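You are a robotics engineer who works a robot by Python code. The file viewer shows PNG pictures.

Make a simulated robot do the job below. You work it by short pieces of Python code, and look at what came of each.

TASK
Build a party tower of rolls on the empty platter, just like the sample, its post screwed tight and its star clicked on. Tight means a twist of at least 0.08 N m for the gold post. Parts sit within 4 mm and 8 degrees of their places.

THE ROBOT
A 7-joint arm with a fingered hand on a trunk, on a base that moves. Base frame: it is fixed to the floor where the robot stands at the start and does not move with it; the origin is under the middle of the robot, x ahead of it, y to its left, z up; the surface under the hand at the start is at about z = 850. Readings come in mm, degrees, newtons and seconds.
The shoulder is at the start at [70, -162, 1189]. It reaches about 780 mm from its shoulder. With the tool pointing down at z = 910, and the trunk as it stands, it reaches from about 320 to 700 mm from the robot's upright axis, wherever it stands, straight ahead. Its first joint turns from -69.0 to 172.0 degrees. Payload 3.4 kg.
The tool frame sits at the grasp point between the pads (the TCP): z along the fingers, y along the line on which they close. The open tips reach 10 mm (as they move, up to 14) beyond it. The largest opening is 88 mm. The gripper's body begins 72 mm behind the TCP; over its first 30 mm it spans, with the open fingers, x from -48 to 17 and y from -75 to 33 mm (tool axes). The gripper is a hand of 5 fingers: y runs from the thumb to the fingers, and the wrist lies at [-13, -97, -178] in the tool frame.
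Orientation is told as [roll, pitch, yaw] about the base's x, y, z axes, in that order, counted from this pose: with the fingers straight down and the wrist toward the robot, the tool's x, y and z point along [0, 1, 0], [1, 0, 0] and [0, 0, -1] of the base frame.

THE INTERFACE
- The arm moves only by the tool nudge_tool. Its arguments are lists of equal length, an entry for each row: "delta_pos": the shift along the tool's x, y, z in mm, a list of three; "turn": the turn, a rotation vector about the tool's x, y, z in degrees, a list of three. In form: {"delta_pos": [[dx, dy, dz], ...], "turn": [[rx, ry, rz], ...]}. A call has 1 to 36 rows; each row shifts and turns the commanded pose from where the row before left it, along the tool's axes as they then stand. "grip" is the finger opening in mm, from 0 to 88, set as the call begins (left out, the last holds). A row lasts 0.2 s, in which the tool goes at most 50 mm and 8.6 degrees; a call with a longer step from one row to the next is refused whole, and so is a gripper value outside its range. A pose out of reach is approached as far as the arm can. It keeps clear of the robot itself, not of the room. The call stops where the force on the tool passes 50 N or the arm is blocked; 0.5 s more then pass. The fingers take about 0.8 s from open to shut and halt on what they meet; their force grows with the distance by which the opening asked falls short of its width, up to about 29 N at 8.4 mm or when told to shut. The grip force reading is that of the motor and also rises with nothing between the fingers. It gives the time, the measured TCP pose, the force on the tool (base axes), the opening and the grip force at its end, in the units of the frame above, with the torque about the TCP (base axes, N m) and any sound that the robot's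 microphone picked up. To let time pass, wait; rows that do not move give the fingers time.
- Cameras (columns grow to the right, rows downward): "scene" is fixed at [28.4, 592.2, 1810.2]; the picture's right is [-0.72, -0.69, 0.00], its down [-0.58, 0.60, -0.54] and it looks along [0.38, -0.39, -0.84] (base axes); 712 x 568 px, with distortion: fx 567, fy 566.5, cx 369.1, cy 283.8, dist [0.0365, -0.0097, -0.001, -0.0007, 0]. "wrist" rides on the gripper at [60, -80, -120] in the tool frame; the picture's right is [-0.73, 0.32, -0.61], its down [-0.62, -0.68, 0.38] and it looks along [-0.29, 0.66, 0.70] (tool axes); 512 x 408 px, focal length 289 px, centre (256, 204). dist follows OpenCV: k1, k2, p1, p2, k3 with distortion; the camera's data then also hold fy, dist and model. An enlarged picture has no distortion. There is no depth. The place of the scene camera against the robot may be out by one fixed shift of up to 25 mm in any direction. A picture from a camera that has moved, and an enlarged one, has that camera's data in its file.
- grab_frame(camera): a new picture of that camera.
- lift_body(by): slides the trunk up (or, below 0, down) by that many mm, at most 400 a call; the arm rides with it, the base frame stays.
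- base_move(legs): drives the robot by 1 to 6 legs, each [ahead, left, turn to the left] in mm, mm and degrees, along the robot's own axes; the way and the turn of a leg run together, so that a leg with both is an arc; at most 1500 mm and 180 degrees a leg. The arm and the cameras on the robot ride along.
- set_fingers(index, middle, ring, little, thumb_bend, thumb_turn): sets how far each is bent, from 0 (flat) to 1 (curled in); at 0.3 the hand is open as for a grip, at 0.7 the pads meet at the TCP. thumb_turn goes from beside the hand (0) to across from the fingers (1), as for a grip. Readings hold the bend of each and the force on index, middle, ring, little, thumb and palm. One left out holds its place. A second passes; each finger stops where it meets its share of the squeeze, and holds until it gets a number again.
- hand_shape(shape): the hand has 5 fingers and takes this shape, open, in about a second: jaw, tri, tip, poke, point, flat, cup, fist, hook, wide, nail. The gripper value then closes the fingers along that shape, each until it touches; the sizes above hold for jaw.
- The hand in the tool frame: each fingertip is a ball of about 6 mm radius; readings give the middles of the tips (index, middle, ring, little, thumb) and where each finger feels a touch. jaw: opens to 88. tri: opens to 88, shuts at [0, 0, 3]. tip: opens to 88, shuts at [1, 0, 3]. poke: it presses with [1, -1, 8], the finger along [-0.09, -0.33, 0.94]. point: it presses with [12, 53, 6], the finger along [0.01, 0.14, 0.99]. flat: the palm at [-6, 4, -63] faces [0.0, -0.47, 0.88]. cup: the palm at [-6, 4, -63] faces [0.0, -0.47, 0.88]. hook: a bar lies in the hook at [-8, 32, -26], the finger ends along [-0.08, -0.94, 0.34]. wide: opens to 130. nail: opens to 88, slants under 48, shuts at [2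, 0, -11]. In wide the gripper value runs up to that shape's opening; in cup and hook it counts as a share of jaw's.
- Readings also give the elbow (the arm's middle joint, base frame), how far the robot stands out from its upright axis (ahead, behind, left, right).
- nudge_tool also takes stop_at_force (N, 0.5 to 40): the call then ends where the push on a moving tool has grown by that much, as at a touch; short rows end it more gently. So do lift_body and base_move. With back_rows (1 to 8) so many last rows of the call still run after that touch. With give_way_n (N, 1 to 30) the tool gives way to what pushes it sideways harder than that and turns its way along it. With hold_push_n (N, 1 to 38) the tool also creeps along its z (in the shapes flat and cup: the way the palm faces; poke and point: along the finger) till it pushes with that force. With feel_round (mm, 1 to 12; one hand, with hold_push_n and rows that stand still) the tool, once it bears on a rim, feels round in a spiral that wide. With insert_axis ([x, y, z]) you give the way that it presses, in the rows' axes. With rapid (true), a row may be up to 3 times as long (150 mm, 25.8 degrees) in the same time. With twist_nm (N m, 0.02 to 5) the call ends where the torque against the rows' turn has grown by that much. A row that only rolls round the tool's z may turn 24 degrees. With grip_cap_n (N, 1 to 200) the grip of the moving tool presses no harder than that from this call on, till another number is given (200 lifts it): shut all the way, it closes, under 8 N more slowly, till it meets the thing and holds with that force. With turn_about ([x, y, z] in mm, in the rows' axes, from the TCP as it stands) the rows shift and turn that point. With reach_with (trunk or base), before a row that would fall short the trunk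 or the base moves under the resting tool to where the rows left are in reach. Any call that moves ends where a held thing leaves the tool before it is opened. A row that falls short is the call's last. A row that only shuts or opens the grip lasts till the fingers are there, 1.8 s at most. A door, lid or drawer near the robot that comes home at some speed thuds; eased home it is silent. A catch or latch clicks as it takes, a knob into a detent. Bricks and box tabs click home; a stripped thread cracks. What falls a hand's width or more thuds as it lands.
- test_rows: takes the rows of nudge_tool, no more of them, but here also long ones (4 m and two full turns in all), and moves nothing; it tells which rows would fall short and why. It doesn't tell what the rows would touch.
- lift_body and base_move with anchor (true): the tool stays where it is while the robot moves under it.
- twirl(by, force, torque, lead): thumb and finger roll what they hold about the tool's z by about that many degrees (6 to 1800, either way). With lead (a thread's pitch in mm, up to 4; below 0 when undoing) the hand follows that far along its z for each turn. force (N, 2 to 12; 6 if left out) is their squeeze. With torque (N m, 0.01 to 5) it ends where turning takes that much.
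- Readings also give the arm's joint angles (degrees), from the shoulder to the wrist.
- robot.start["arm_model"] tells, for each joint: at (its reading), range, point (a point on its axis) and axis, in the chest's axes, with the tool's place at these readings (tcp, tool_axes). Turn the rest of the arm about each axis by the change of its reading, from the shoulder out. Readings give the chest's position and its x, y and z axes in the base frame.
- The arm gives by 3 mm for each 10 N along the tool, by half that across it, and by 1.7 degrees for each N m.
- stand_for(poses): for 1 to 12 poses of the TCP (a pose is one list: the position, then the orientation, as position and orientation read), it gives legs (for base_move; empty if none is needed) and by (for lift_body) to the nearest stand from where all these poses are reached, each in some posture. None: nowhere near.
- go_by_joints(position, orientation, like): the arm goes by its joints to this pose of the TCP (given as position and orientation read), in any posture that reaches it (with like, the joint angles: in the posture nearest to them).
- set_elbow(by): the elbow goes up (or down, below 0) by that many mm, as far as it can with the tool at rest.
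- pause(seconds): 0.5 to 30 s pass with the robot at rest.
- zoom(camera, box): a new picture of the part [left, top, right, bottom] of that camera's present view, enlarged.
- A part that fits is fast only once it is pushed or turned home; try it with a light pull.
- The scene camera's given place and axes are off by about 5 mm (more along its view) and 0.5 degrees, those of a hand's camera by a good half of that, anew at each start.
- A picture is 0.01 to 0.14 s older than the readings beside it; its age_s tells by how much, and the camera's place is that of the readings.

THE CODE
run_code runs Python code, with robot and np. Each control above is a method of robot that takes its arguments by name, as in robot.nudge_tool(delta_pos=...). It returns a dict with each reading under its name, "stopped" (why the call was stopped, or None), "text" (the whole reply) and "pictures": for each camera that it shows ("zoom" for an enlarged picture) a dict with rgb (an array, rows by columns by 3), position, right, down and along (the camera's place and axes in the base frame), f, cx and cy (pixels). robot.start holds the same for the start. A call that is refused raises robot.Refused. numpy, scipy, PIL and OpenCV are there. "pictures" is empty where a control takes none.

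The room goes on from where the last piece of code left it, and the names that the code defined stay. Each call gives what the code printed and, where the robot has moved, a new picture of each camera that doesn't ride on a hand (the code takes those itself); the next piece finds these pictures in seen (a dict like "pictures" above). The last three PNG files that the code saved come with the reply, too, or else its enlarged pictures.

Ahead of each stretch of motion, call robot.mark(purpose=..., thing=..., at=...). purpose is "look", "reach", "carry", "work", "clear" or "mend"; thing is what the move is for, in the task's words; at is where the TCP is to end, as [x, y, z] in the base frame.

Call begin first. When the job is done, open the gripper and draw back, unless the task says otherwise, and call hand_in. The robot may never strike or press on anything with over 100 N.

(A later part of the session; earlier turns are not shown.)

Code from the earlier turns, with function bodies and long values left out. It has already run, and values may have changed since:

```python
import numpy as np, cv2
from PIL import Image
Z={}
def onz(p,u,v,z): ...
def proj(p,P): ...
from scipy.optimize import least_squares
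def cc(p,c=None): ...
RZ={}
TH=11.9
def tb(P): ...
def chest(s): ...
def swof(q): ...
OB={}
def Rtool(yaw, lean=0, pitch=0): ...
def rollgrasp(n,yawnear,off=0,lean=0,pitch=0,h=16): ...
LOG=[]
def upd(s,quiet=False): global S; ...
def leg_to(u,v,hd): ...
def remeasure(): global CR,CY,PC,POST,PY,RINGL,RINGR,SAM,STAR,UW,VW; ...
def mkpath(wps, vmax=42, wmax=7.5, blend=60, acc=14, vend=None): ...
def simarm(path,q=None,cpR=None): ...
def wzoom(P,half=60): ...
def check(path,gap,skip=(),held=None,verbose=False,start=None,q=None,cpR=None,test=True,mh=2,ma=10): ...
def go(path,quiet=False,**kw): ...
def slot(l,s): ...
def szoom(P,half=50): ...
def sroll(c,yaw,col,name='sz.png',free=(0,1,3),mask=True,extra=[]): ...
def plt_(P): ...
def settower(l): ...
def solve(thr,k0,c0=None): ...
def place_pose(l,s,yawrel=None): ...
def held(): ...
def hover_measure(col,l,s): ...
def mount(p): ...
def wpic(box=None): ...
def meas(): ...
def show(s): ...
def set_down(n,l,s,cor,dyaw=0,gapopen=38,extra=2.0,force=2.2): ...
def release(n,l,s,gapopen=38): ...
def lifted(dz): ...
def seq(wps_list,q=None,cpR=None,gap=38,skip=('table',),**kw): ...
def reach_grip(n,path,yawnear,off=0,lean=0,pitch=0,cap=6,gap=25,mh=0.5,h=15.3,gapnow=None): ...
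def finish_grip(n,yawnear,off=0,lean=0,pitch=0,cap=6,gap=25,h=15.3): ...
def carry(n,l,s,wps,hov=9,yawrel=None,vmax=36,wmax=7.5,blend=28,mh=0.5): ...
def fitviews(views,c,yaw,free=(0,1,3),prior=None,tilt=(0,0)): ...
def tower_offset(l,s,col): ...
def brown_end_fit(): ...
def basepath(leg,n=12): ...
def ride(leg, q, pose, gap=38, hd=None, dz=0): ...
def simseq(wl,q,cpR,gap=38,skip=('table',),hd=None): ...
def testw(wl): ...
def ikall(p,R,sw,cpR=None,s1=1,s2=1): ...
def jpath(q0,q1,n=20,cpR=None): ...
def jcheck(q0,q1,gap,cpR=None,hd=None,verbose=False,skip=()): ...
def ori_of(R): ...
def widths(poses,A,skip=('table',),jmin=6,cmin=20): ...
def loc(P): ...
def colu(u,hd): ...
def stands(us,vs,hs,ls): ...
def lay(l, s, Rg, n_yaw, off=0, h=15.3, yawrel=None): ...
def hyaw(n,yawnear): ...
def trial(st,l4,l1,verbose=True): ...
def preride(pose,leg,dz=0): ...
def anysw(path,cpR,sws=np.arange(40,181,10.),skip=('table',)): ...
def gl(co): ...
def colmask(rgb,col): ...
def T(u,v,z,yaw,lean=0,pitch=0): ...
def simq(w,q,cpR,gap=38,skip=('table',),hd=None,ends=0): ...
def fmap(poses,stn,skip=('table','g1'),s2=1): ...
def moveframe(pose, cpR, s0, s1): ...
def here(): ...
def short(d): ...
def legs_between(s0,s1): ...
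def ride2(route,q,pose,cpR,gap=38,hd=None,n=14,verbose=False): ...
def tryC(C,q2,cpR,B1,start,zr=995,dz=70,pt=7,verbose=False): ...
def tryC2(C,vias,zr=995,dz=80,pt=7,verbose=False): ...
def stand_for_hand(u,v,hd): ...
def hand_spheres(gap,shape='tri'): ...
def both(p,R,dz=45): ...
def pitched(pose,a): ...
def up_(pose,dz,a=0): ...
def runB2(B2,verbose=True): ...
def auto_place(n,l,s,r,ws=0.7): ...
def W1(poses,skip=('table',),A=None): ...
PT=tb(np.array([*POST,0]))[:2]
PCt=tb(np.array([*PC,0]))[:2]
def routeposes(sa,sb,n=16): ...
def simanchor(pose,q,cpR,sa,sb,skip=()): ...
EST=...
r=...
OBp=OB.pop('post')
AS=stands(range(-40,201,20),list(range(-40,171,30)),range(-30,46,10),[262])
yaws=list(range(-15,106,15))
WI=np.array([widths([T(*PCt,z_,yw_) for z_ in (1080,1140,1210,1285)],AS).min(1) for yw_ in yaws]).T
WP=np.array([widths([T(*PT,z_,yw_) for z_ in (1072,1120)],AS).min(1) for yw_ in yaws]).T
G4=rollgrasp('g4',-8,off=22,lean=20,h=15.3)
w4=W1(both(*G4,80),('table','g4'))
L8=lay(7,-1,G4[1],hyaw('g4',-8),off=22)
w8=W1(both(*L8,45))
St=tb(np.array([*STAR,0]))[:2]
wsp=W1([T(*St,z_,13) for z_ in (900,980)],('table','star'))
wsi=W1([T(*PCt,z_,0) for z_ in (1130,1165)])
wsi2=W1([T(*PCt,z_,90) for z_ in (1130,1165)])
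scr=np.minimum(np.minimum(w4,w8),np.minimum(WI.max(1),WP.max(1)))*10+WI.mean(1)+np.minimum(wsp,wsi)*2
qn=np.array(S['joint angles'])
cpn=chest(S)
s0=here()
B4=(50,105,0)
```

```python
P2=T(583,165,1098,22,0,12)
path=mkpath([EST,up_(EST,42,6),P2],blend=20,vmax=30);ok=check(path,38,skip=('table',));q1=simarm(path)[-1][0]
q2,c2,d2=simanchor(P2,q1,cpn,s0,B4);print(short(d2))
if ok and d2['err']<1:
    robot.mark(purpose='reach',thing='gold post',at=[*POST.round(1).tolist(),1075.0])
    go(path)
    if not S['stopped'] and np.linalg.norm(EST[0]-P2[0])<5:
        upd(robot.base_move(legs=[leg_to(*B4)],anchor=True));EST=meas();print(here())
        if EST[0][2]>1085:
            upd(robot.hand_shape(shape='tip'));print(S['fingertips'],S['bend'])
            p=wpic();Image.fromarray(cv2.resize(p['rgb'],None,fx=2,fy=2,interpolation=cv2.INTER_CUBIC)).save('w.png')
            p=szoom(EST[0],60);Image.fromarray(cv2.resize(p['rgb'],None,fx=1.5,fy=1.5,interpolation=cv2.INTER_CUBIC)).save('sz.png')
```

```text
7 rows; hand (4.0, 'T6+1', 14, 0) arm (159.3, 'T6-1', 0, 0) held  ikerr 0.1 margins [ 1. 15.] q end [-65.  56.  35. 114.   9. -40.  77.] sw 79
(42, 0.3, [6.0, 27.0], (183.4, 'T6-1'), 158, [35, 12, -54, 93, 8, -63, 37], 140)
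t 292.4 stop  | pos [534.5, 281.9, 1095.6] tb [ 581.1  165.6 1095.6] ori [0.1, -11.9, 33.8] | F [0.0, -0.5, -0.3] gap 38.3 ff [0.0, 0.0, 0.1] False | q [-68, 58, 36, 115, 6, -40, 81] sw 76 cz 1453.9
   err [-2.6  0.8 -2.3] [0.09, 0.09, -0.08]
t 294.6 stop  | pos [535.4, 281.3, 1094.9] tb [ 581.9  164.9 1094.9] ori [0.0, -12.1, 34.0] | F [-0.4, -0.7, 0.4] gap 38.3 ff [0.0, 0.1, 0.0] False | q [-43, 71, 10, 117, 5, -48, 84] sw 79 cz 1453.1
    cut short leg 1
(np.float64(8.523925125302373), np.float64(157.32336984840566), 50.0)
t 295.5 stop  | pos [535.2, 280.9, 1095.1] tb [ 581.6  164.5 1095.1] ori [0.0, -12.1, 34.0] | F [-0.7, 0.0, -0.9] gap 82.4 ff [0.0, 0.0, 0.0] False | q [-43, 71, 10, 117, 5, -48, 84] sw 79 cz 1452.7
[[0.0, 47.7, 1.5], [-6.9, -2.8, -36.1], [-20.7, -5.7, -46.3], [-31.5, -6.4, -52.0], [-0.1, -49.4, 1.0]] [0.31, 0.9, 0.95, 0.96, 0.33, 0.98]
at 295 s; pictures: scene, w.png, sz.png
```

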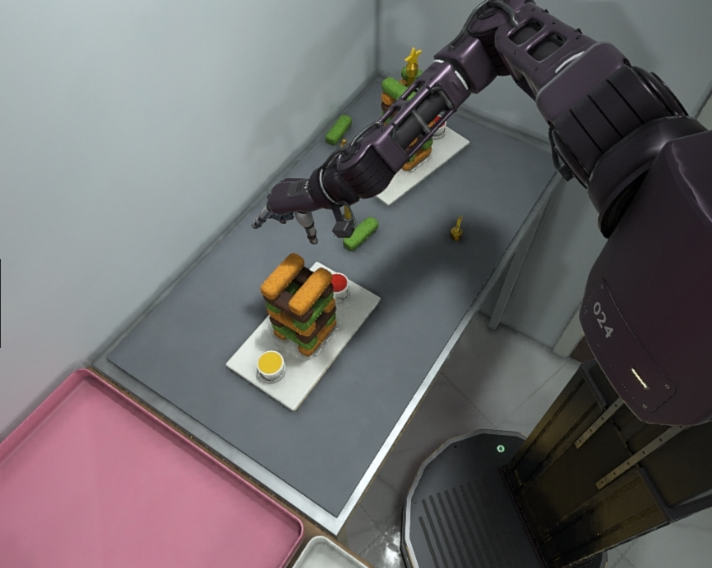

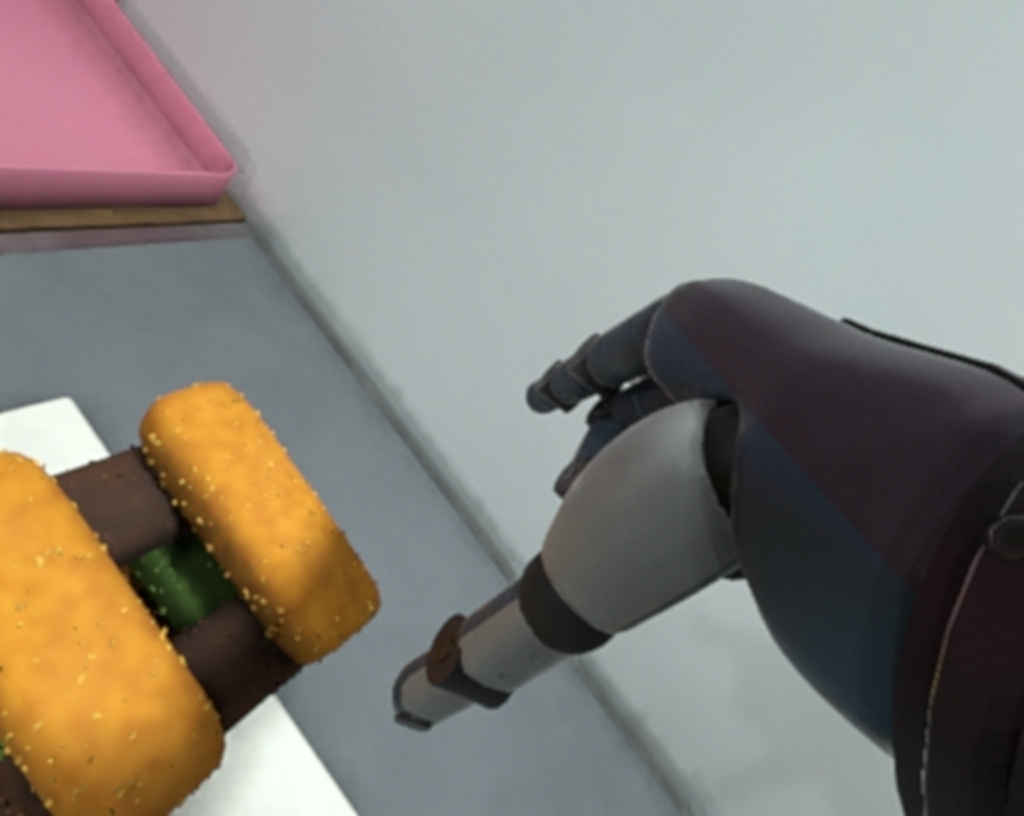

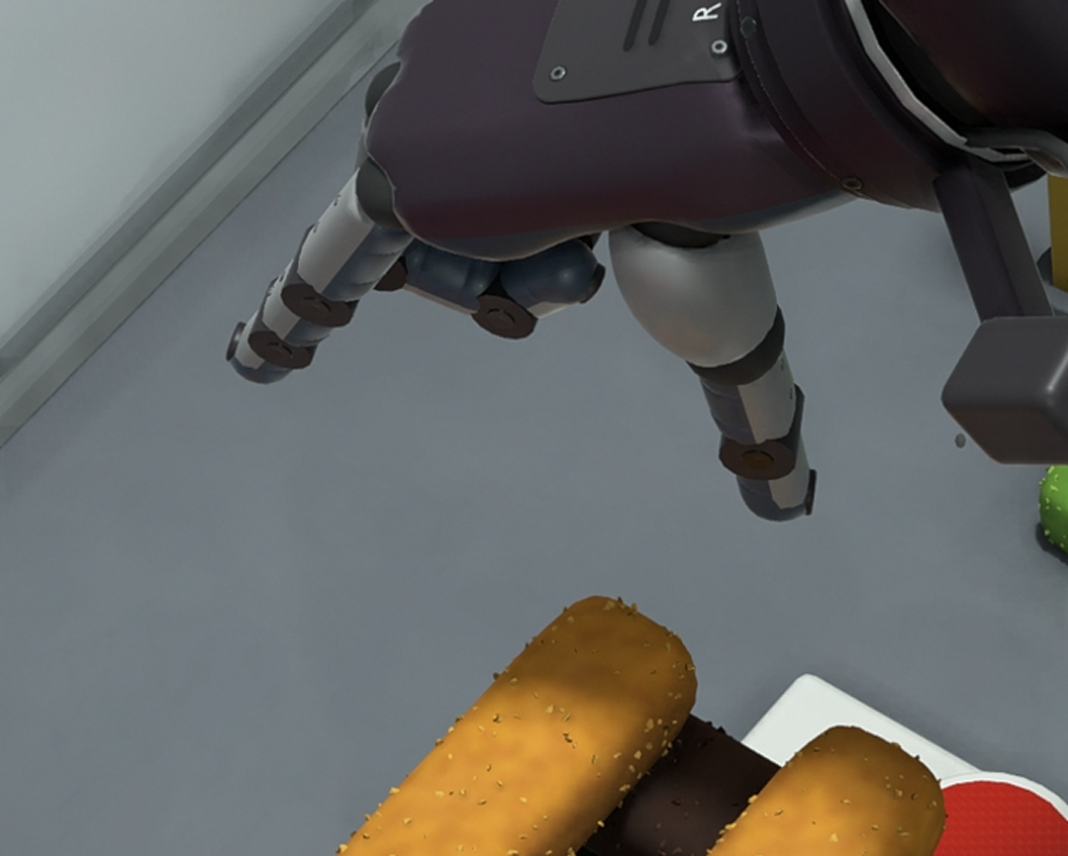

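```python
print(LOG[-2]['text'])
qn=np.array(S['joint angles']);cpn=chest(S);s0=here()
q=qn
for s in routeposes(s0,B4,12):
    _,c=moveframe(EST,cpn,s0,s);q,e=simarm([EST],q,c)[0];print(np.round(s),q.round(),round(swof(q)),round(e,1))
```

```text
clock: 294.6
position: [535.4, 281.3, 1094.9]
orientation: [0.0, -12.1, 34.0]
contact_force: [-0.4, -0.7, 0.4]
torque: [0.01, 0.01, 0.03]
finger_gap: 38.3
gripper_force: 0.1
shape: tri
bend: [0.53, 0.53, 0.95, 0.96, 0.52, 1.0]
finger forces: [0.0, 0.1, 0.0, 0.0, 0.0, 0.0]
fingertips: [[7.0, 24.7, 2.4], [-6.9, 25.5, 3.1], [-20.7, -5.7, -46.3], [-31.5, -6.4, -52.0], [0.4, -25.2, 1.9]]
joint angles: [-42.6, 70.9, 9.6, 117.4, 5.3, -47.8, 83.5]
elbow: [393.0, -34.6, 1360.8]
trunk travel left (down, up): [-940.0, 0.0]
robot x, y, heading: [-24.1, 155.7, 61.9]
stands out: [415.0, 261.0, 261.0, 529.0]
chest position: [-18.8, 156.1, 1453.1]
chest axes: [[0.4713, 0.882, -0.0002], [-0.882, 0.4713, 0.0025], [0.0023, -0.001, 1.0]]
cut short: leg 1
[ 13. 154.  46.] [-25.  71.  -6. 117.   6. -50.  80.] 84 0.0
[ 18. 151.  42.] [-11.  66. -16. 117.   9. -53.  72.] 93 0.0
[ 23. 148.  38.] [ -1.  61. -22. 116.  10. -56.  65.] 102 0.0
[ 27. 144.  33.] [  6.  55. -27. 115.  10. -59.  59.] 109 0.0
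[ 31. 140.  29.] [ 12.  49. -32. 114.  10. -61.  55.] 116 0.0
[ 35. 136.  25.] [ 17.  44. -36. 112.  10. -63.  51.] 121 0.0
[ 38. 131.  21.] [ 21.  39. -40. 110.   9. -64.  48.] 126 0.0
[ 41. 126.  17.] [ 25.  33. -43. 107.   8. -65.  45.] 130 0.0
[ 44. 121.  12.] [ 28.  28. -46. 105.   8. -65.  43.] 133 0.0
[ 47. 116.   8.] [ 30.  23. -49. 102.   7. -65.  41.] 136 0.0
[ 48. 111.   4.] [ 32.  18. -52.  98.   7. -64.  40.] 138 0.0
[ 50. 105.   0.] [ 34.  13. -55.  95.   7. -64.  38.] 140 0.0
at 295 s; pictures: none, as the robot has not moved
```

```python
upd(robot.base_move(legs=[leg_to(*B4)],anchor=True));EST=meas();print(here())
```

```text
t 303.1 stop  | pos [537.6, 275.5, 1095.8] tb [ 582.9  158.7 1095.8] ori [0.0, -12.0, 33.4] | F [-0.6, 0.9, -0.1] gap 82.6 ff [0.0, 0.0, 0.1] False | q [34, 13, -54, 95, 7, -64, 37] sw 141 cz 1453.5
(np.float64(54.1098898308123), np.float64(110.31305372664359), -0.7000000000000011)
at 303 s; pictures: scene
```

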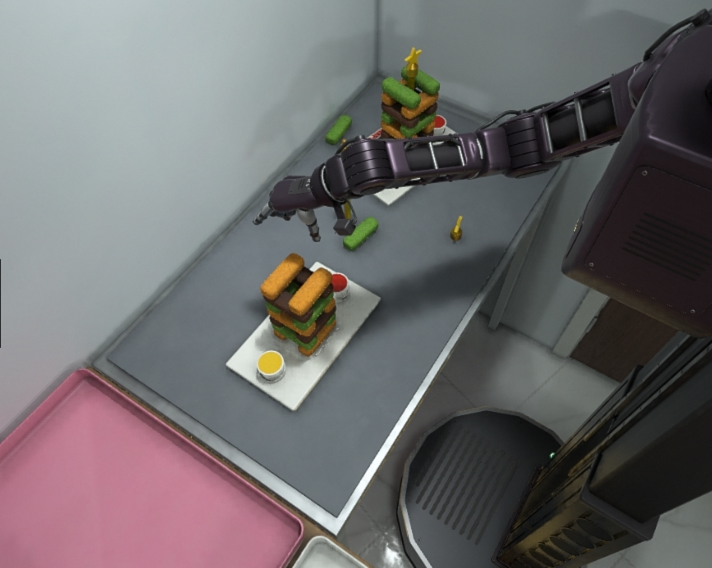

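```python
for s_ in (1,-1):
    c,yw=slot(6,s_);xs,e,ps,cts=sroll(c,yw,'o',mask=False,name=None);print('L7',s_,plt_(xs)-plt_(c),round(xs[3]-yw,1),round(e,2),len(cts))
import os,glob
print(os.getcwd(),len(os.listdir('.')),sorted(os.listdir('.'))[:40])
def ispic(v): return isinstance(v,dict) and 'rgb' in v
for k,v in list(globals().items()):
    items=[(k,v)] if ispic(v) else [(k+'[%s]'%j,w) for j,w in v.items() if ispic(w)] if isinstance(v,dict) else [(k+'[%d]'%j,w) for j,w in enumerate(v) if ispic(w)] if isinstance(v,(list,tuple)) else []
    for nm,w in items:
        try:
            uv=proj(cc(w),np.array([[*POST,1080.],[*POST,885.]]));h_,w_=w['rgb'].shape[:2]
            print(nm,round(w['f']),uv.round().tolist(),[(0<=a<w_ and 0<=b<h_) for a,b in uv])
        except Exception as ex: print(nm,'err',ex)
```

```text
L7 1 [-0.3  1.5] 0.2 0.17 295
L7 -1 [ 0.5 -0.6] 0.3 0.16 304
/workdir/runs/start0 48 ['.link', '.mark', '.new', '.shown', 'arm.png', 'base.png', 'corner.png', 'e_c.png', 'e_l.png', 'e_r.png', 'farleft.png', 'hand.png', 'hand2.png', 'hand3.png', 'hand_w.png', 'now.json', 'ortho.png', 'ov1.png', 'ov2.png', 'ov3.png', 'pics', 'post.png', 'printed.txt', 'right.png', 'rolls.png', 's_low.png', 's_top.png', 'sc.png', 'star.png', 'sz.png', 'w.png', 'w0.png', 'w1.png', 'w1a.png', 'w1b.png', 'w1c.png', 'w2.png', 'w2ab.png', 'w3.png', 'w3a.png']
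seen[scene] 567 [[344.0, 149.0], [348.0, 216.0]] [np.True_, np.True_]
p 3372 [[702.0, -222.0], [722.0, 178.0]] [np.False_, np.False_]
w0 289 [[98.0, 10.0], [68.0, 124.0]] [np.True_, np.True_]
Z[s_low] 4046 [[-111.0, 345.0], [-87.0, 825.0]] [np.False_, np.False_]
Z[s_top] 4056 [[-148.0, 770.0], [-123.0, 1250.0]] [np.False_, np.False_]
Z[post] 3092 [[325.0, 101.0], [344.0, 467.0]] [np.True_, np.True_]
Z[star] 5398 [[-767.0, -440.0], [-734.0, 199.0]] [np.False_, np.False_]
Z[w_star] 1134 [[386.0, -904.0], [268.0, -455.0]] [np.False_, np.False_]
Z[w_sample] 737 [[-105.0, -218.0], [-182.0, 74.0]] [np.False_, np.False_]
Z[z1] 1815 [[146.0, 359.0], [157.0, 574.0]] [np.True_, np.False_]
Z[z2] 1904 [[488.0, -340.0], [499.0, -114.0]] [np.False_, np.False_]
Z[hand] 4060 [[-823.0, 733.0], [-799.0, 1214.0]] [np.False_, np.False_]
Z[hand_w] 491 [[-61.0, -239.0], [-112.0, -44.0]] [np.False_, np.False_]
Z[w_post] 776 [[264.0, 26.0], [183.0, 333.0]] [np.True_, np.True_]
Z[w_plat] 715 [[17.0, -286.0], [-57.0, -2.0]] [np.False_, np.False_]
Z[right] 814 [[154.0, 210.0], [159.0, 307.0]] [np.True_, np.True_]
Z[e_c] 4044 [[601.0, -972.0], [625.0, -492.0]] [np.False_, np.False_]
Z[e_r] 4488 [[351.0, -832.0], [378.0, -300.0]] [np.False_, np.False_]
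Z[e_l] 4044 [[871.0, -1327.0], [895.0, -848.0]] [np.False_, np.False_]
Z[base] 991 [[78.0, -158.0], [84.0, -41.0]] [np.False_, np.False_]
Z[corner] 3373 [[174.0, 582.0], [194.0, 982.0]] [np.False_, np.False_]
Z[farleft] 2499 [[1270.0, -535.0], [1285.0, -239.0]] [np.False_, np.False_]
Z[arm] 1599 [[-310.0, 442.0], [-300.0, 631.0]] [np.False_, np.False_]
Z[w1a] 819 [[-17.0, -82.0], [-55.0, 64.0]] [np.False_, np.False_]
Z[w1b] 1134 [[250.0, 161.0], [197.0, 363.0]] [np.True_, np.True_]
Z[w1c] 1843 [[375.0, -886.0], [289.0, -558.0]] [np.False_, np.False_]
Z[hand2] 2032 [[1080.0, -577.0], [1092.0, -337.0]] [np.False_, np.False_]
Z[hand3] 2032 [[1080.0, -577.0], [1092.0, -337.0]] [np.False_, np.False_]
Z[w2a] 1156 [[678.0, 3828.0], [414.0, 2372.0]] [np.False_, np.False_]
Z[w2b] 1156 [[38.0, 3828.0], [-226.0, 2372.0]] [np.False_, np.False_]
Z[w3a] 871 [[1190.0, 1590.0], [718.0, 1112.0]] [np.False_, np.False_]
Z[sz] 4057 [[1666.0, -939.0], [1690.0, -458.0]] [np.False_, np.False_]
Z[sock1] 578 [[1530.0, 410.0], [691.0, 418.0]] [np.False_, np.False_]
sc0 567 [[344.0, 149.0], [348.0, 216.0]] [np.True_, np.True_]
tiles[0] 3383 [[1623.0, -260.0], [1644.0, 141.0]] [np.False_, np.False_]
tiles[1] 3383 [[1624.0, -736.0], [1644.0, -335.0]] [np.False_, np.False_]
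tiles[2] 3383 [[1622.0, -1210.0], [1643.0, -809.0]] [np.False_, np.False_]
tiles[3] 3374 [[1033.0, -258.0], [1054.0, 142.0]] [np.False_, np.False_]
tiles[4] 3372 [[1033.0, -732.0], [1053.0, -333.0]] [np.False_, np.False_]
tiles[5] 3374 [[1033.0, -1208.0], [1053.0, -808.0]] [np.False_, np.False_]
tiles[6] 3387 [[1034.0, -1687.0], [1054.0, -1286.0]] [np.False_, np.False_]
tiles[7] 3371 [[441.0, 217.0], [461.0, 617.0]] [np.True_, np.False_]
tiles[8] 3369 [[441.0, -256.0], [462.0, 143.0]] [np.False_, np.True_]
tiles[9] 3369 [[441.0, -732.0], [462.0, -332.0]] [np.False_, np.False_]
tiles[10] 3369 [[441.0, -1206.0], [462.0, -807.0]] [np.False_, np.False_]
tiles[11] 3376 [[441.0, -1683.0], [461.0, -1282.0]] [np.False_, np.False_]
tiles[12] 3378 [[-152.0, 688.0], [-132.0, 1088.0]] [np.False_, np.False_]
tiles[13] 3371 [[-152.0, 217.0], [-132.0, 617.0]] [np.False_, np.False_]
tiles[14] 3369 [[-152.0, -257.0], [-132.0, 143.0]] [np.False_, np.False_]
tiles[15] 3369 [[-152.0, -732.0], [-132.0, -332.0]] [np.False_, np.False_]
tiles[16] 3369 [[-152.0, -1206.0], [-132.0, -807.0]] [np.False_, np.False_]
tiles[17] 3380 [[-746.0, 215.0], [-726.0, 616.0]] [np.False_, np.False_]
tiles[18] 3374 [[-745.0, -258.0], [-725.0, 142.0]] [np.False_, np.False_]
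tiles[19] 3383 [[-1334.0, 212.0], [-1314.0, 613.0]] [np.False_, np.False_]
hw 491 [[-61.0, -239.0], [-112.0, -44.0]] [np.False_, np.False_]
RZ[o1] 4046 [[657.0, 54.0], [682.0, 534.0]] [np.True_, np.True_]
RZ[o2] 4049 [[1219.0, -759.0], [1243.0, -279.0]] [np.False_, np.False_]
RZ[o3] 4053 [[1432.0, -1145.0], [1456.0, -664.0]] [np.False_, np.False_]
RZ[o4] 4053 [[1523.0, -1436.0], [1547.0, -956.0]] [np.False_, np.False_]
RZ[o5] 4053 [[906.0, -1800.0], [931.0, -1320.0]] [np.False_, np.False_]
RZ[o6] 4050 [[-603.0, 203.0], [-578.0, 683.0]] [np.False_, np.False_]
RZ[g1] 4050 [[166.0, 692.0], [190.0, 1172.0]] [np.False_, np.False_]
RZ[g2] 4046 [[401.0, 423.0], [425.0, 902.0]] [np.True_, np.False_]
RZ[g3] 4044 [[708.0, -237.0], [732.0, 242.0]] [np.False_, np.False_]
RZ[g4] 4040 [[245.0, -314.0], [269.0, 164.0]] [np.False_, np.True_]
RZ[g5] 4043 [[351.0, -1469.0], [376.0, -990.0]] [np.False_, np.False_]
RZ[g6] 4043 [[230.0, -1775.0], [255.0, -1296.0]] [np.False_, np.False_]
RZ[b1] 4049 [[949.0, -437.0], [974.0, 42.0]] [np.False_, np.False_]
RZ[b2] 4057 [[-924.0, 237.0], [-899.0, 718.0]] [np.False_, np.False_]
RZ[b3] 4049 [[-759.0, -3.0], [-735.0, 476.0]] [np.False_, np.False_]
RZ[b4] 4050 [[-603.0, -145.0], [-579.0, 335.0]] [np.False_, np.False_]
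er 4488 [[389.0, -767.0], [414.0, -243.0]] [np.False_, np.False_]
el 4044 [[905.0, -1269.0], [927.0, -797.0]] [np.False_, np.False_]
p_ 737 [[1277.0, 824.0], [4958.0, 1276.0]] [np.False_, np.False_]
zr[0] 5060 [[946.0, -128.0], [977.0, 471.0]] [np.False_, np.False_]
zy[0] 5073 [[2003.0, -1210.0], [2034.0, -609.0]] [np.False_, np.False_]
w3 578 [[1530.0, 410.0], [691.0, 418.0]] [np.False_, np.False_]
wz 907 [[1719.0, 443.0], [653.0, 438.0]] [np.False_, np.False_]
wz2 621 [[5457.0, 4402.0], [1088.0, 1414.0]] [np.False_, np.False_]
sz 4049 [[1212.0, -737.0], [1236.0, -257.0]] [np.False_, np.False_]
qs 5053 [[486.0, -847.0], [509.0, -263.0]] [np.False_, np.False_]
qs_[0] 4046 [[709.0, 105.0], [727.0, 572.0]] [np.True_, np.False_]
qs_[1] 4049 [[1270.0, -708.0], [1289.0, -240.0]] [np.False_, np.False_]
qs_[2] 4053 [[1484.0, -1094.0], [1502.0, -626.0]] [np.False_, np.False_]
qs_[3] 4053 [[1574.0, -1385.0], [1593.0, -917.0]] [np.False_, np.False_]
qs_[4] 4053 [[958.0, -1749.0], [976.0, -1281.0]] [np.False_, np.False_]
qs_[5] 4050 [[-551.0, 254.0], [-533.0, 721.0]] [np.False_, np.False_]
qs_[6] 4046 [[452.0, 474.0], [470.0, 941.0]] [np.True_, np.False_]
qs_[7] 4044 [[759.0, -186.0], [777.0, 281.0]] [np.False_, np.False_]
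qs_[8] 4040 [[296.0, -263.0], [314.0, 203.0]] [np.False_, np.True_]
qs_[9] 4043 [[403.0, -1418.0], [421.0, -952.0]] [np.False_, np.False_]
qs_[10] 4043 [[282.0, -1724.0], [300.0, -1257.0]] [np.False_, np.False_]
qs_[11] 4049 [[1001.0, -386.0], [1019.0, 81.0]] [np.False_, np.False_]
qs_[12] 4057 [[-872.0, 288.0], [-854.0, 756.0]] [np.False_, np.False_]
qs_[13] 4049 [[-707.0, 48.0], [-689.0, 515.0]] [np.False_, np.False_]
qs_[14] 4050 [[-552.0, -94.0], [-534.0, 373.0]] [np.False_, np.False_]
pw 590 [[32.0, -2023.0], [-982.0, 3619.0]] [np.False_, np.False_]
ps 4044 [[594.0, -736.0], [618.0, -257.0]] [np.False_, np.False_]
pw2 590 [[-293.0, -1744.0], [-157.0, 2998.0]] [np.False_, np.False_]
q_ 921 [[2588.0, 1009.0], [6155416.0, 824663.0]] [np.False_, np.False_]
at 303 s; pictures: 721_zoom.png, 722_zoom.png
```

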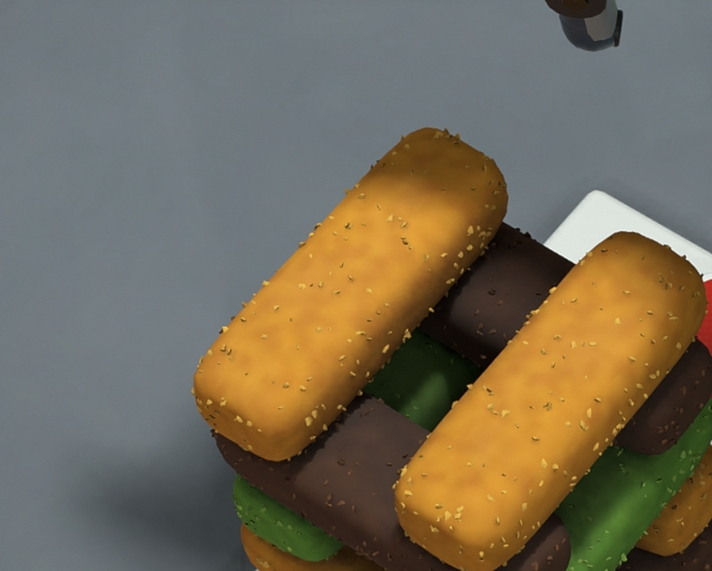

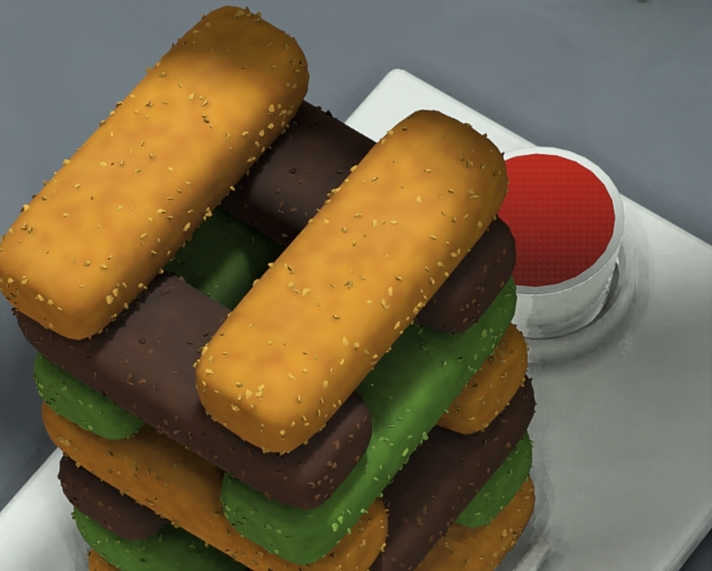

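```python
def crop(w,P,half=50,k=5):
    u,v=proj(cc(w),np.array([P],float))[0].round().astype(int);im=np.pad(w['rgb'],((200,200),(200,200),(0,0)))[v+200-half:v+200+half,u+200-half:u+200+half]
    return cv2.resize(im,None,fx=k,fy=k,interpolation=cv2.INTER_CUBIC)
a1=crop(RZ['o1'],[*POST,1085]);a2=crop(RZ['o1'],[*POST,885]);a3=crop(Z['w1b'],[*POST,1085],25,10);a4=crop(Z['w_post'],[*POST,1085],25,10);a5=crop(Z['s_top'],[*SAM,1110],50,5);a6=crop(Z['star'],[*STAR,885],125,2)
Image.fromarray(np.vstack([np.hstack([a1,a2,a3]),np.hstack([a4,a5,a6])])).save('post.png')
print(proj(cc(RZ['o1']),np.array([[*POST,1085.]])))
```

```text
[[656.7  39.8]]
at 303 s; pictures: post.png
```

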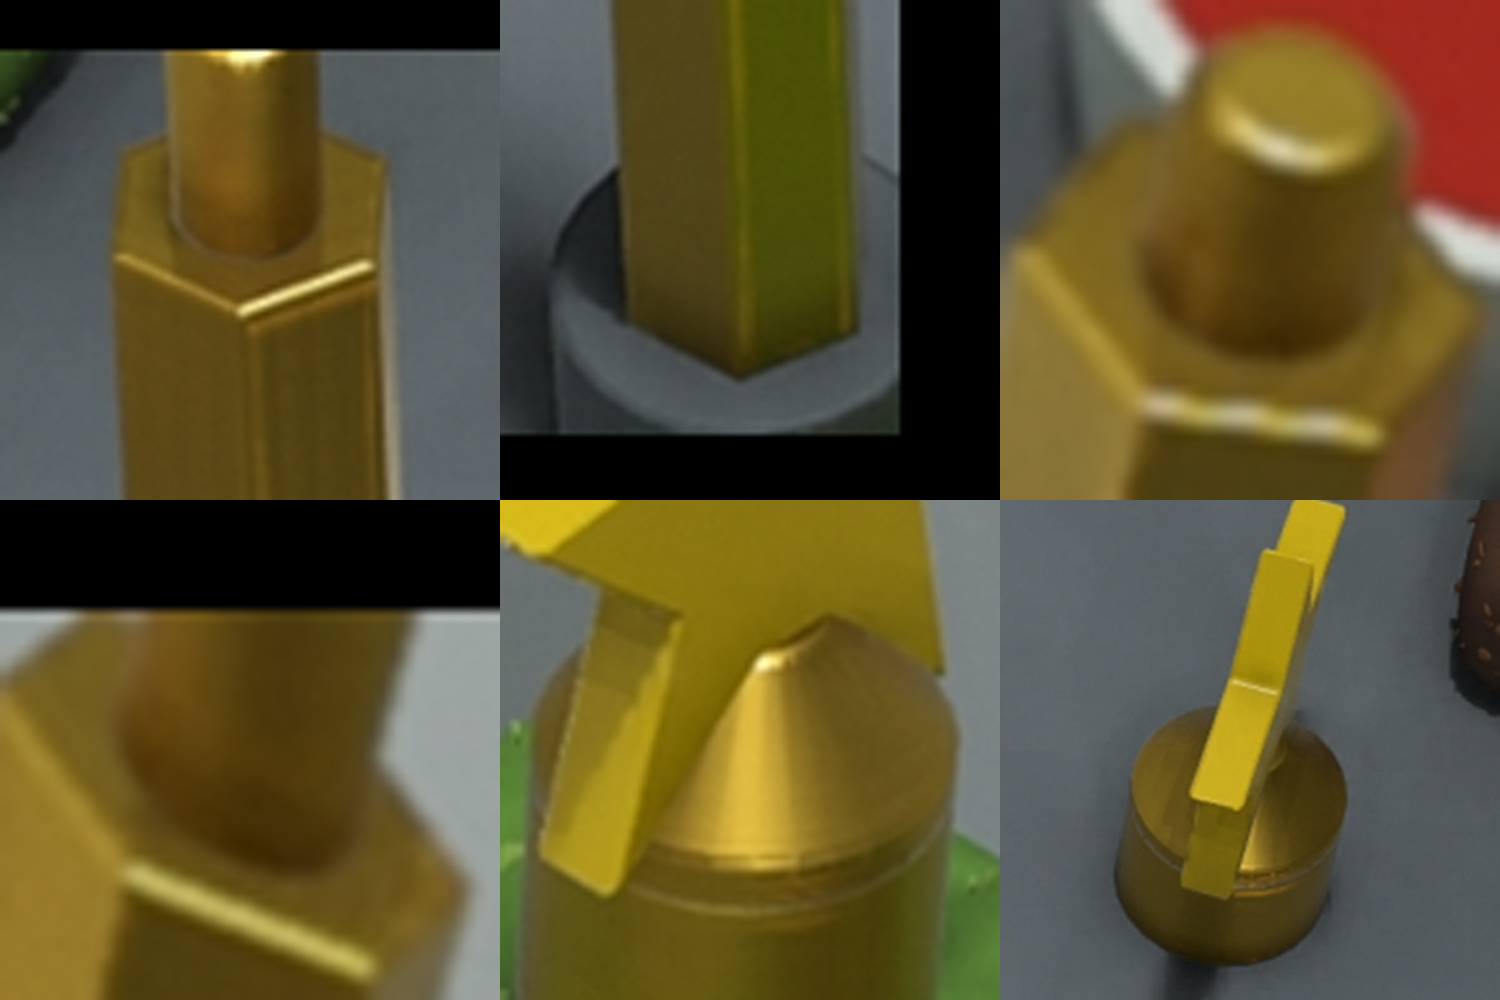

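```python
w=cc(RZ['o1']);C_=np.array([(113,256),(243,316),(379,266),(389,158),(119,152)],float);uv=np.array([657-50,40-50])+(C_+.5)/5-.5
for z_ in (1085,1087,1089):
    P3=np.array([onz(w,u,v,z_) for u,v in uv]);idx=np.array([0,1,2,3,5])
    def rs(x): return (P3[:,:2]-x[:2]-x[2]*np.c_[np.cos(np.radians(x[3]+60*idx)),np.sin(np.radians(x[3]+60*idx))]).ravel()
    s_=min((least_squares(rs,[*POST,7,a0]) for a0 in (0,90,180,270)),key=lambda s:s.cost);print(z_,s_.x.round(2),np.abs(s_.fun).max().round(2),'AF',(s_.x[2]*3**.5).round(2),'flat normals (table)',((s_.x[3]+30-TH)%60).round(1))
u0,v0=proj(w,np.array([[*POST,885.]]))[0].round();uv=np.array([u0-50,v0-50])+(np.array([(127,322),(240,380),(358,330)])+.5)/5-.5
for z_ in (879,881,883):
    P3=np.array([onz(w,u,v,z_) for u,v in uv]);print(z_,(P3[0]+P3[2]-P3[1]).round(1))
```

```text
1085 [620.3  65.   -8.  252.3] 0.24 AF -13.83 flat normals (table) 30.4
1087 [618.8  66.4   8.   72.3] 0.23 AF 13.79 flat normals (table) 30.4
1089 [617.2  67.8   7.9  72.3] 0.23 AF 13.75 flat normals (table) 30.4
879 [620.8  65.4 879. ]
881 [619.5  66.5 881. ]
883 [618.3  67.6 883. ]
at 303 s; pictures: none, as the robot has not moved
```

```python
POST=np.array([618.5,66.8]);PT=tb(np.array([*POST,0]))[:2];YP=30.4
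OB['post']=('cyl',POST.copy(),8,854.5,1101.5)
path=mkpath([EST,T(608,30,1130,28,0,5),T(*PT,1128,YP),T(*PT,1117,YP)],blend=18,vmax=32,acc=10)
if check(path,60,skip=('table',),mh=3):
    go(path,grip=28,grip_cap_n=8);print(S['fingertips'])
    p=wpic();Image.fromarray(cv2.resize(p['rgb'],None,fx=2,fy=2,interpolation=cv2.INTER_CUBIC)).save('w.png')
    pw=wzoom(np.array([*POST,1090.]),50);Image.fromarray(cv2.resize(pw['rgb'],None,fx=2,fy=2,interpolation=cv2.INTER_CUBIC)).save('wz.png')
    ps=szoom(np.array([*POST,1090.]),50);Image.fromarray(cv2.resize(ps['rgb'],None,fx=1.5,fy=1.5,interpolation=cv2.INTER_CUBIC)).save('sz.png')
```

```text
11 rows; hand (24.4, 'post', 14, 10) arm (176.9, 'sstar', 0, 10) held  ikerr 0.3 margins [17. 37.] q end [ 44.  39. -47.  87.  55. -59.   1.] sw 119
t 306.4 stop  | pos [614.8, 64.9, 1120.7] tb [ 615.   -63.3 1120.7] ori [-0.1, -0.1, 42.0] | F [0.7, -0.3, -0.7] gap 30.3 ff [0.0, 0.0, 0.1] False | q [42, 39, -45, 89, 53, -60, 2] sw 120 cz 1453.6
   err [-2.8 -1.4  3.4] [0.03, -0.14, -0.3]
[[0.3, 19.6, 2.7], [-6.6, -3.4, -39.4], [-20.7, -5.7, -46.3], [-31.5, -6.4, -52.0], [0.2, -21.0, 2.3]]
at 306 s; pictures: scene, w.png, wz.png, sz.png
```

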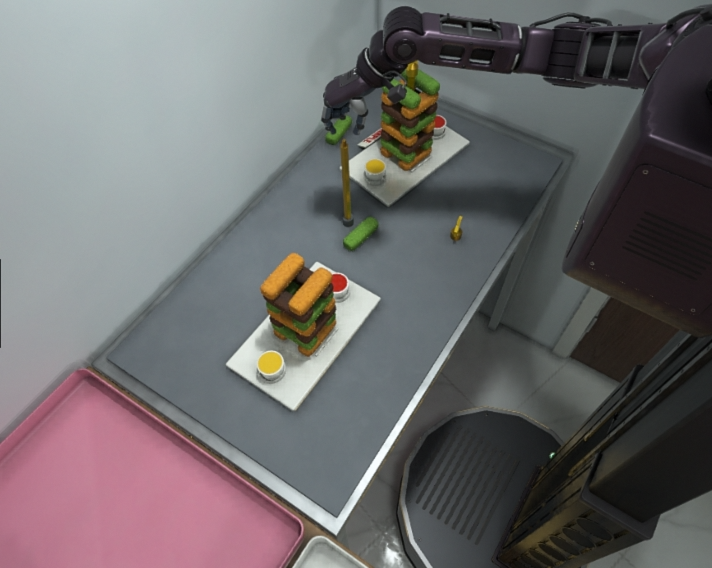

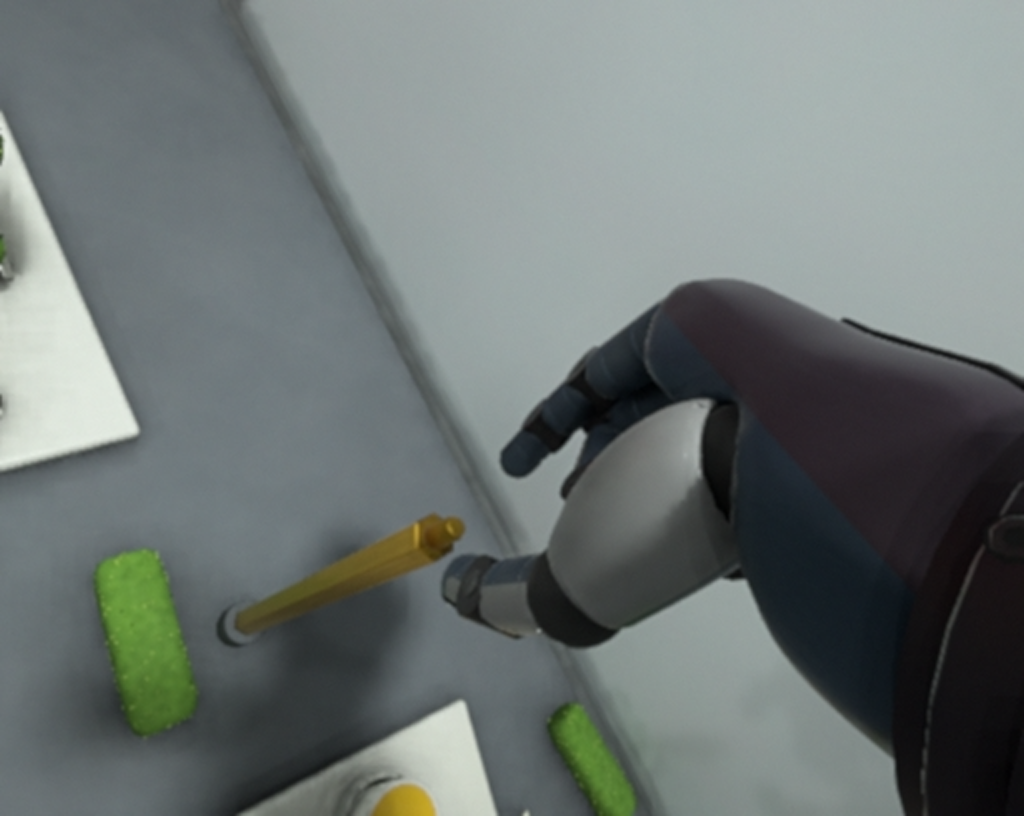

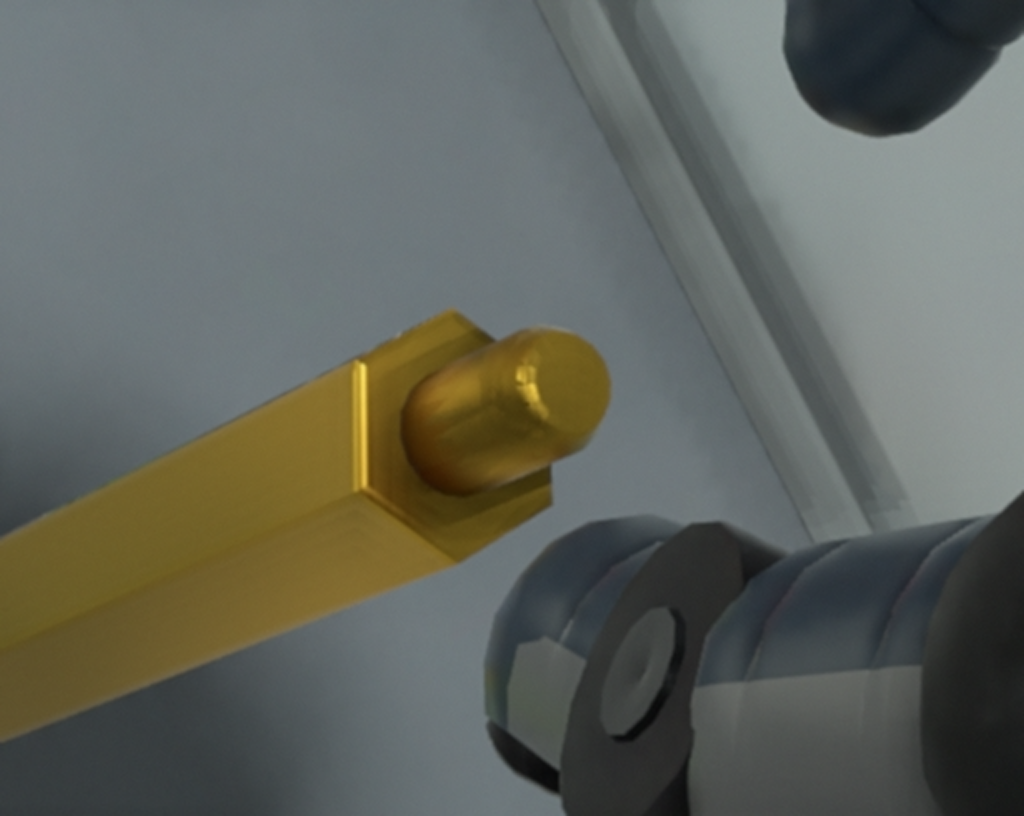

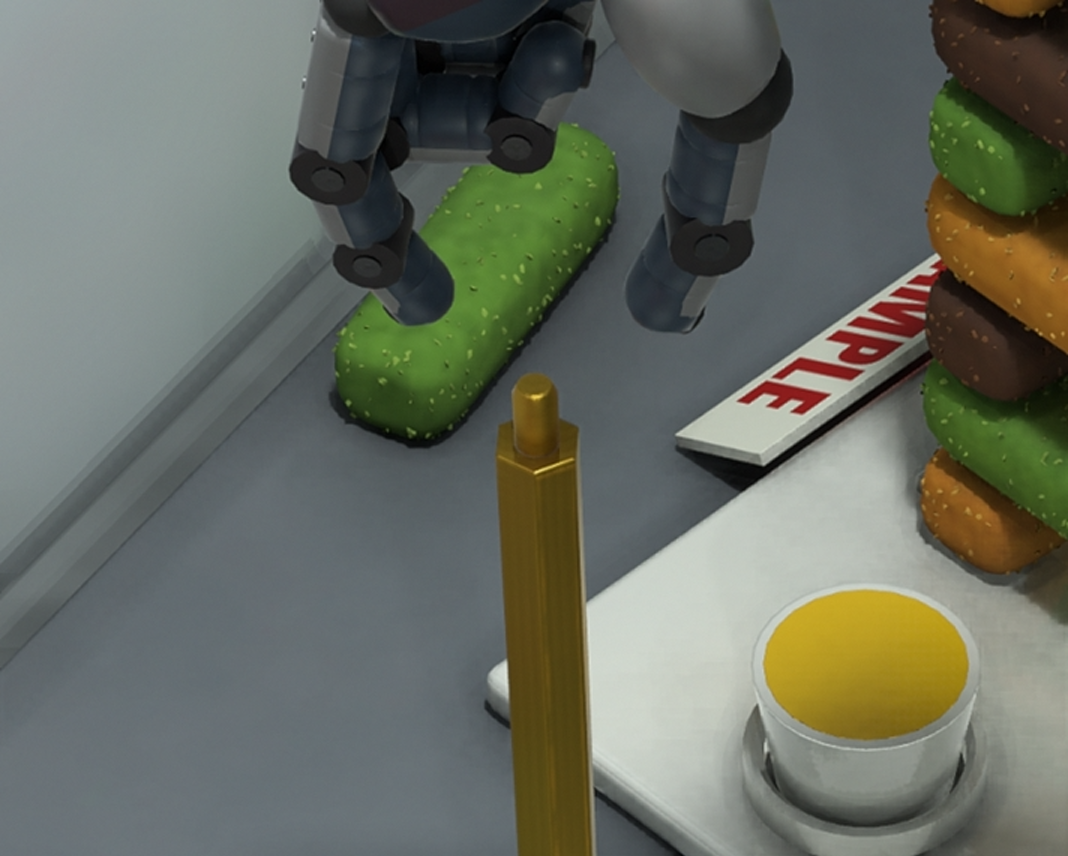

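```python
def hexfit(w,uv,idx,z=None,Rr=8.05,c0=None):
    c0=np.array([*POST,1087]) if c0 is None else c0
    def mod(x): return np.c_[x[0]+Rr*np.cos(np.radians(x[3]+60*np.array(idx))),x[1]+Rr*np.sin(np.radians(x[3]+60*np.array(idx))),np.full(len(idx),x[2] if z is None else z)]
    def rs(x): return (proj(w,mod(x))-uv).ravel()
    s_=min((least_squares(rs,[*c0,a0]) for a0 in range(0,360,60)),key=lambda s:s.cost);x=s_.x.copy()
    if z is not None: x[2]=z
    return x,np.abs(s_.fun).max()
uvw=(np.array([(452,309),(358,360),(360,490),(457,563),(552,503)])+.5)/2-.5
for z_ in (None,1085,1087,1089):
    x,e=hexfit(cc(pw),uvw,[0,1,2,3,4],z_);print(z_,x.round(1),round(e,2),'tool',(x[:3]-EST[0])@EST[1],'flats',round((x[3]+30-TH)%60,1))
uvs=(np.array([(497,457),(537,475),(577,460),(578,427),(498,426)])+.5)/1.5-.5
for z_ in (1087,1089): x,e=hexfit(cc(ps),uvs,[0,1,2,3,5],z_);print('scene',x.round(1),e)
tips=EST[0]+np.array([[0.3,20.2,2.7],[0.2,-21,2.3]])@EST[1].T;print('tips predicted px',(proj(cc(ps),tips)+.5)*1.5-.5)
pb=wzoom(np.array([*POST,880.]),42);Image.fromarray(cv2.resize(pb['rgb'],None,fx=2,fy=2,interpolation=cv2.INTER_CUBIC)).save('wz.png');print('stand predicted',(proj(cc(pb),np.array([[*POST,881.]]))+.5)*2-.5)
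```

```text
None [ 619.4   67.  1081.4   71.7] 0.82 tool [-1.3  3.8 39.1] flats 29.8
1085 [ 617.1   66.8 1085.    71.7] 1.67 tool [ 0.1  1.9 35.4] flats 29.8
1087 [ 615.8   66.6 1087.    71.7] 2.57 tool [ 0.9  0.8 33.4] flats 29.8
1089 [ 614.5   66.5 1089.    71.7] 3.5 tool [ 1.6 -0.2 31.4] flats 29.8
scene [ 618.4   66.5 1087.    73.7] 1.0173946916539762
scene [ 616.9   67.9 1089.    73.7] 1.0333783186794108
tips predicted px [[427.1 309.1]
 [670.8 314.2]]
stand predicted [[517.4 407.1]]
at 306 s; pictures: wz.png
```

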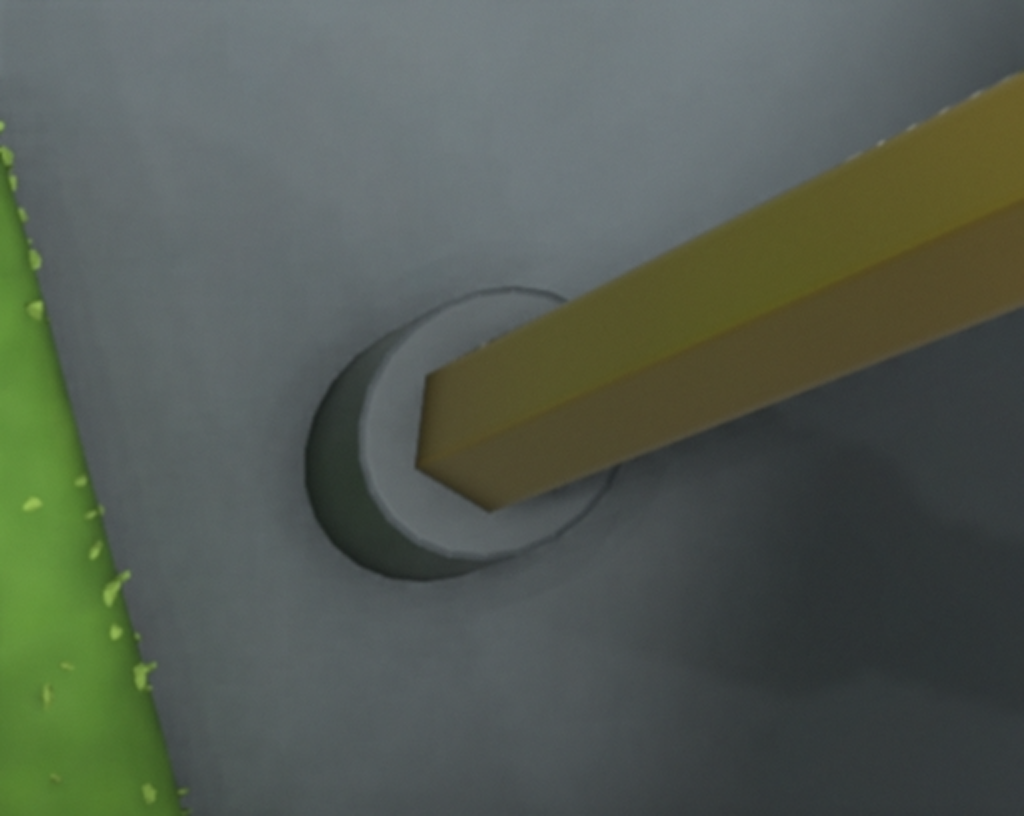

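```python
qs1=dict(cc(ps));obs=(np.array([(418,289),(661,297)])+.5)/1.5-.5
dpx=(obs-proj(qs1,tips)).mean(0);dep=(tips.mean(0)-qs1['position'])@qs1['along'];sh=(dpx[0]*qs1['right']+dpx[1]*qs1['down'])*dep/qs1['f'];print('hand vs scene model',sh)
qs1['position']=qs1['position']-sh
def hexpts(x,idx,Rr): return np.c_[x[0]+Rr*np.cos(np.radians(x[3]+60*np.array(idx))),x[1]+Rr*np.sin(np.radians(x[3]+60*np.array(idx))),np.full(len(idx),x[2])]
xw,_=hexfit(cc(pw),uvw,[0,1,2,3,4]);xs_,_=hexfit(qs1,uvs,[0,1,2,3,5],1085)
def rs(x): return np.r_[((proj(cc(pw),hexpts([*x[:3],xw[3]+x[3]],[0,1,2,3,4],x[4]))-uvw)*170/pw['f']).ravel(),((proj(qs1,hexpts([*x[:3],xs_[3]+x[3]],[0,1,2,3,5],x[4]))-uvs)*1020/ps['f']).ravel()]
s_=least_squares(rs,[*POST,1085,0,8]);print(s_.x.round(2),np.abs(s_.fun).max().round(2),'tool',(s_.x[:3]-EST[0])@EST[1])
ctr=(np.array([(428,376),(416,467),(492,512)])+.5)/2-.5
for z_ in (877,881):
    P3=np.array([onz(cc(pb),u,v,z_) for u,v in ctr]);c_=P3[0]+P3[2]-P3[1];print(z_,c_.round(1),np.linalg.norm(P3[0]-P3[2]).round(1),(c_-EST[0])@EST[1])
```

```text
hand vs scene model [ 3.  -0.8  1.7]
[ 616.6   66.7 1084.6    0.4    7.9] 0.58 tool [ 0.4  1.5 35.8]
877 [618.2  66.1 877. ] 13.8 [ -0.9   1.8 243.4]
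881 [617.  66. 881.] 13.6 [ -0.2   0.9 239.4]
at 306 s; pictures: none, as the robot has not moved
```

```python
tg=(EST[0]+EST[1]@[0.1,1.8,41.2],Rtool(TH+30.2))
path=mkpath([EST,(tg[0]+[0,0,26],tg[1]),tg],vmax=10,acc=6,blend=6,vend=3)
if check(path,28,skip=('table','post','stand')):
    go(path);print(S['fingertips'],S['finger forces'])
    pw=wzoom(EST[0]+[0,0,0],50);Image.fromarray(cv2.resize(pw['rgb'],None,fx=2,fy=2,interpolation=cv2.INTER_CUBIC)).save('wz.png')
    ps=szoom(EST[0]+[0,0,5],40);Image.fromarray(cv2.resize(ps['rgb'],None,fx=1.5,fy=1.5,interpolation=cv2.INTER_CUBIC)).save('sz.png')
```

```text
6 rows; hand (143.5, 'sstar', 1, 5) arm (160.6, 'sstar', 0, 5) held  ikerr 0.1 margins [21. 56.] q end [ 40.  37. -46.  83.  53. -55.  -1.] sw 120
t 308.1 stop  | pos [617.6, 67.7, 1079.8] tb [ 618.3  -61.1 1079.8] ori [0.1, -0.1, 42.6] | F [1.2, -0.4, 0.2] gap 30.3 ff [0.0, 0.0, 0.0] False | q [40, 37, -46, 82, 53, -55, -2] sw 120 cz 1453.6
   err [ 0.1  0.6 -0.3] [0.19, -0.0, 0.55]
[[0.3, 19.6, 2.7], [-6.6, -3.4, -39.4], [-20.7, -5.7, -46.3], [-31.5, -6.4, -52.0], [0.2, -21.0, 2.3]] [0.0, 0.0, 0.0, 0.1, 0.0, 0.0]
at 308 s; pictures: scene, wz.png, sz.png
```

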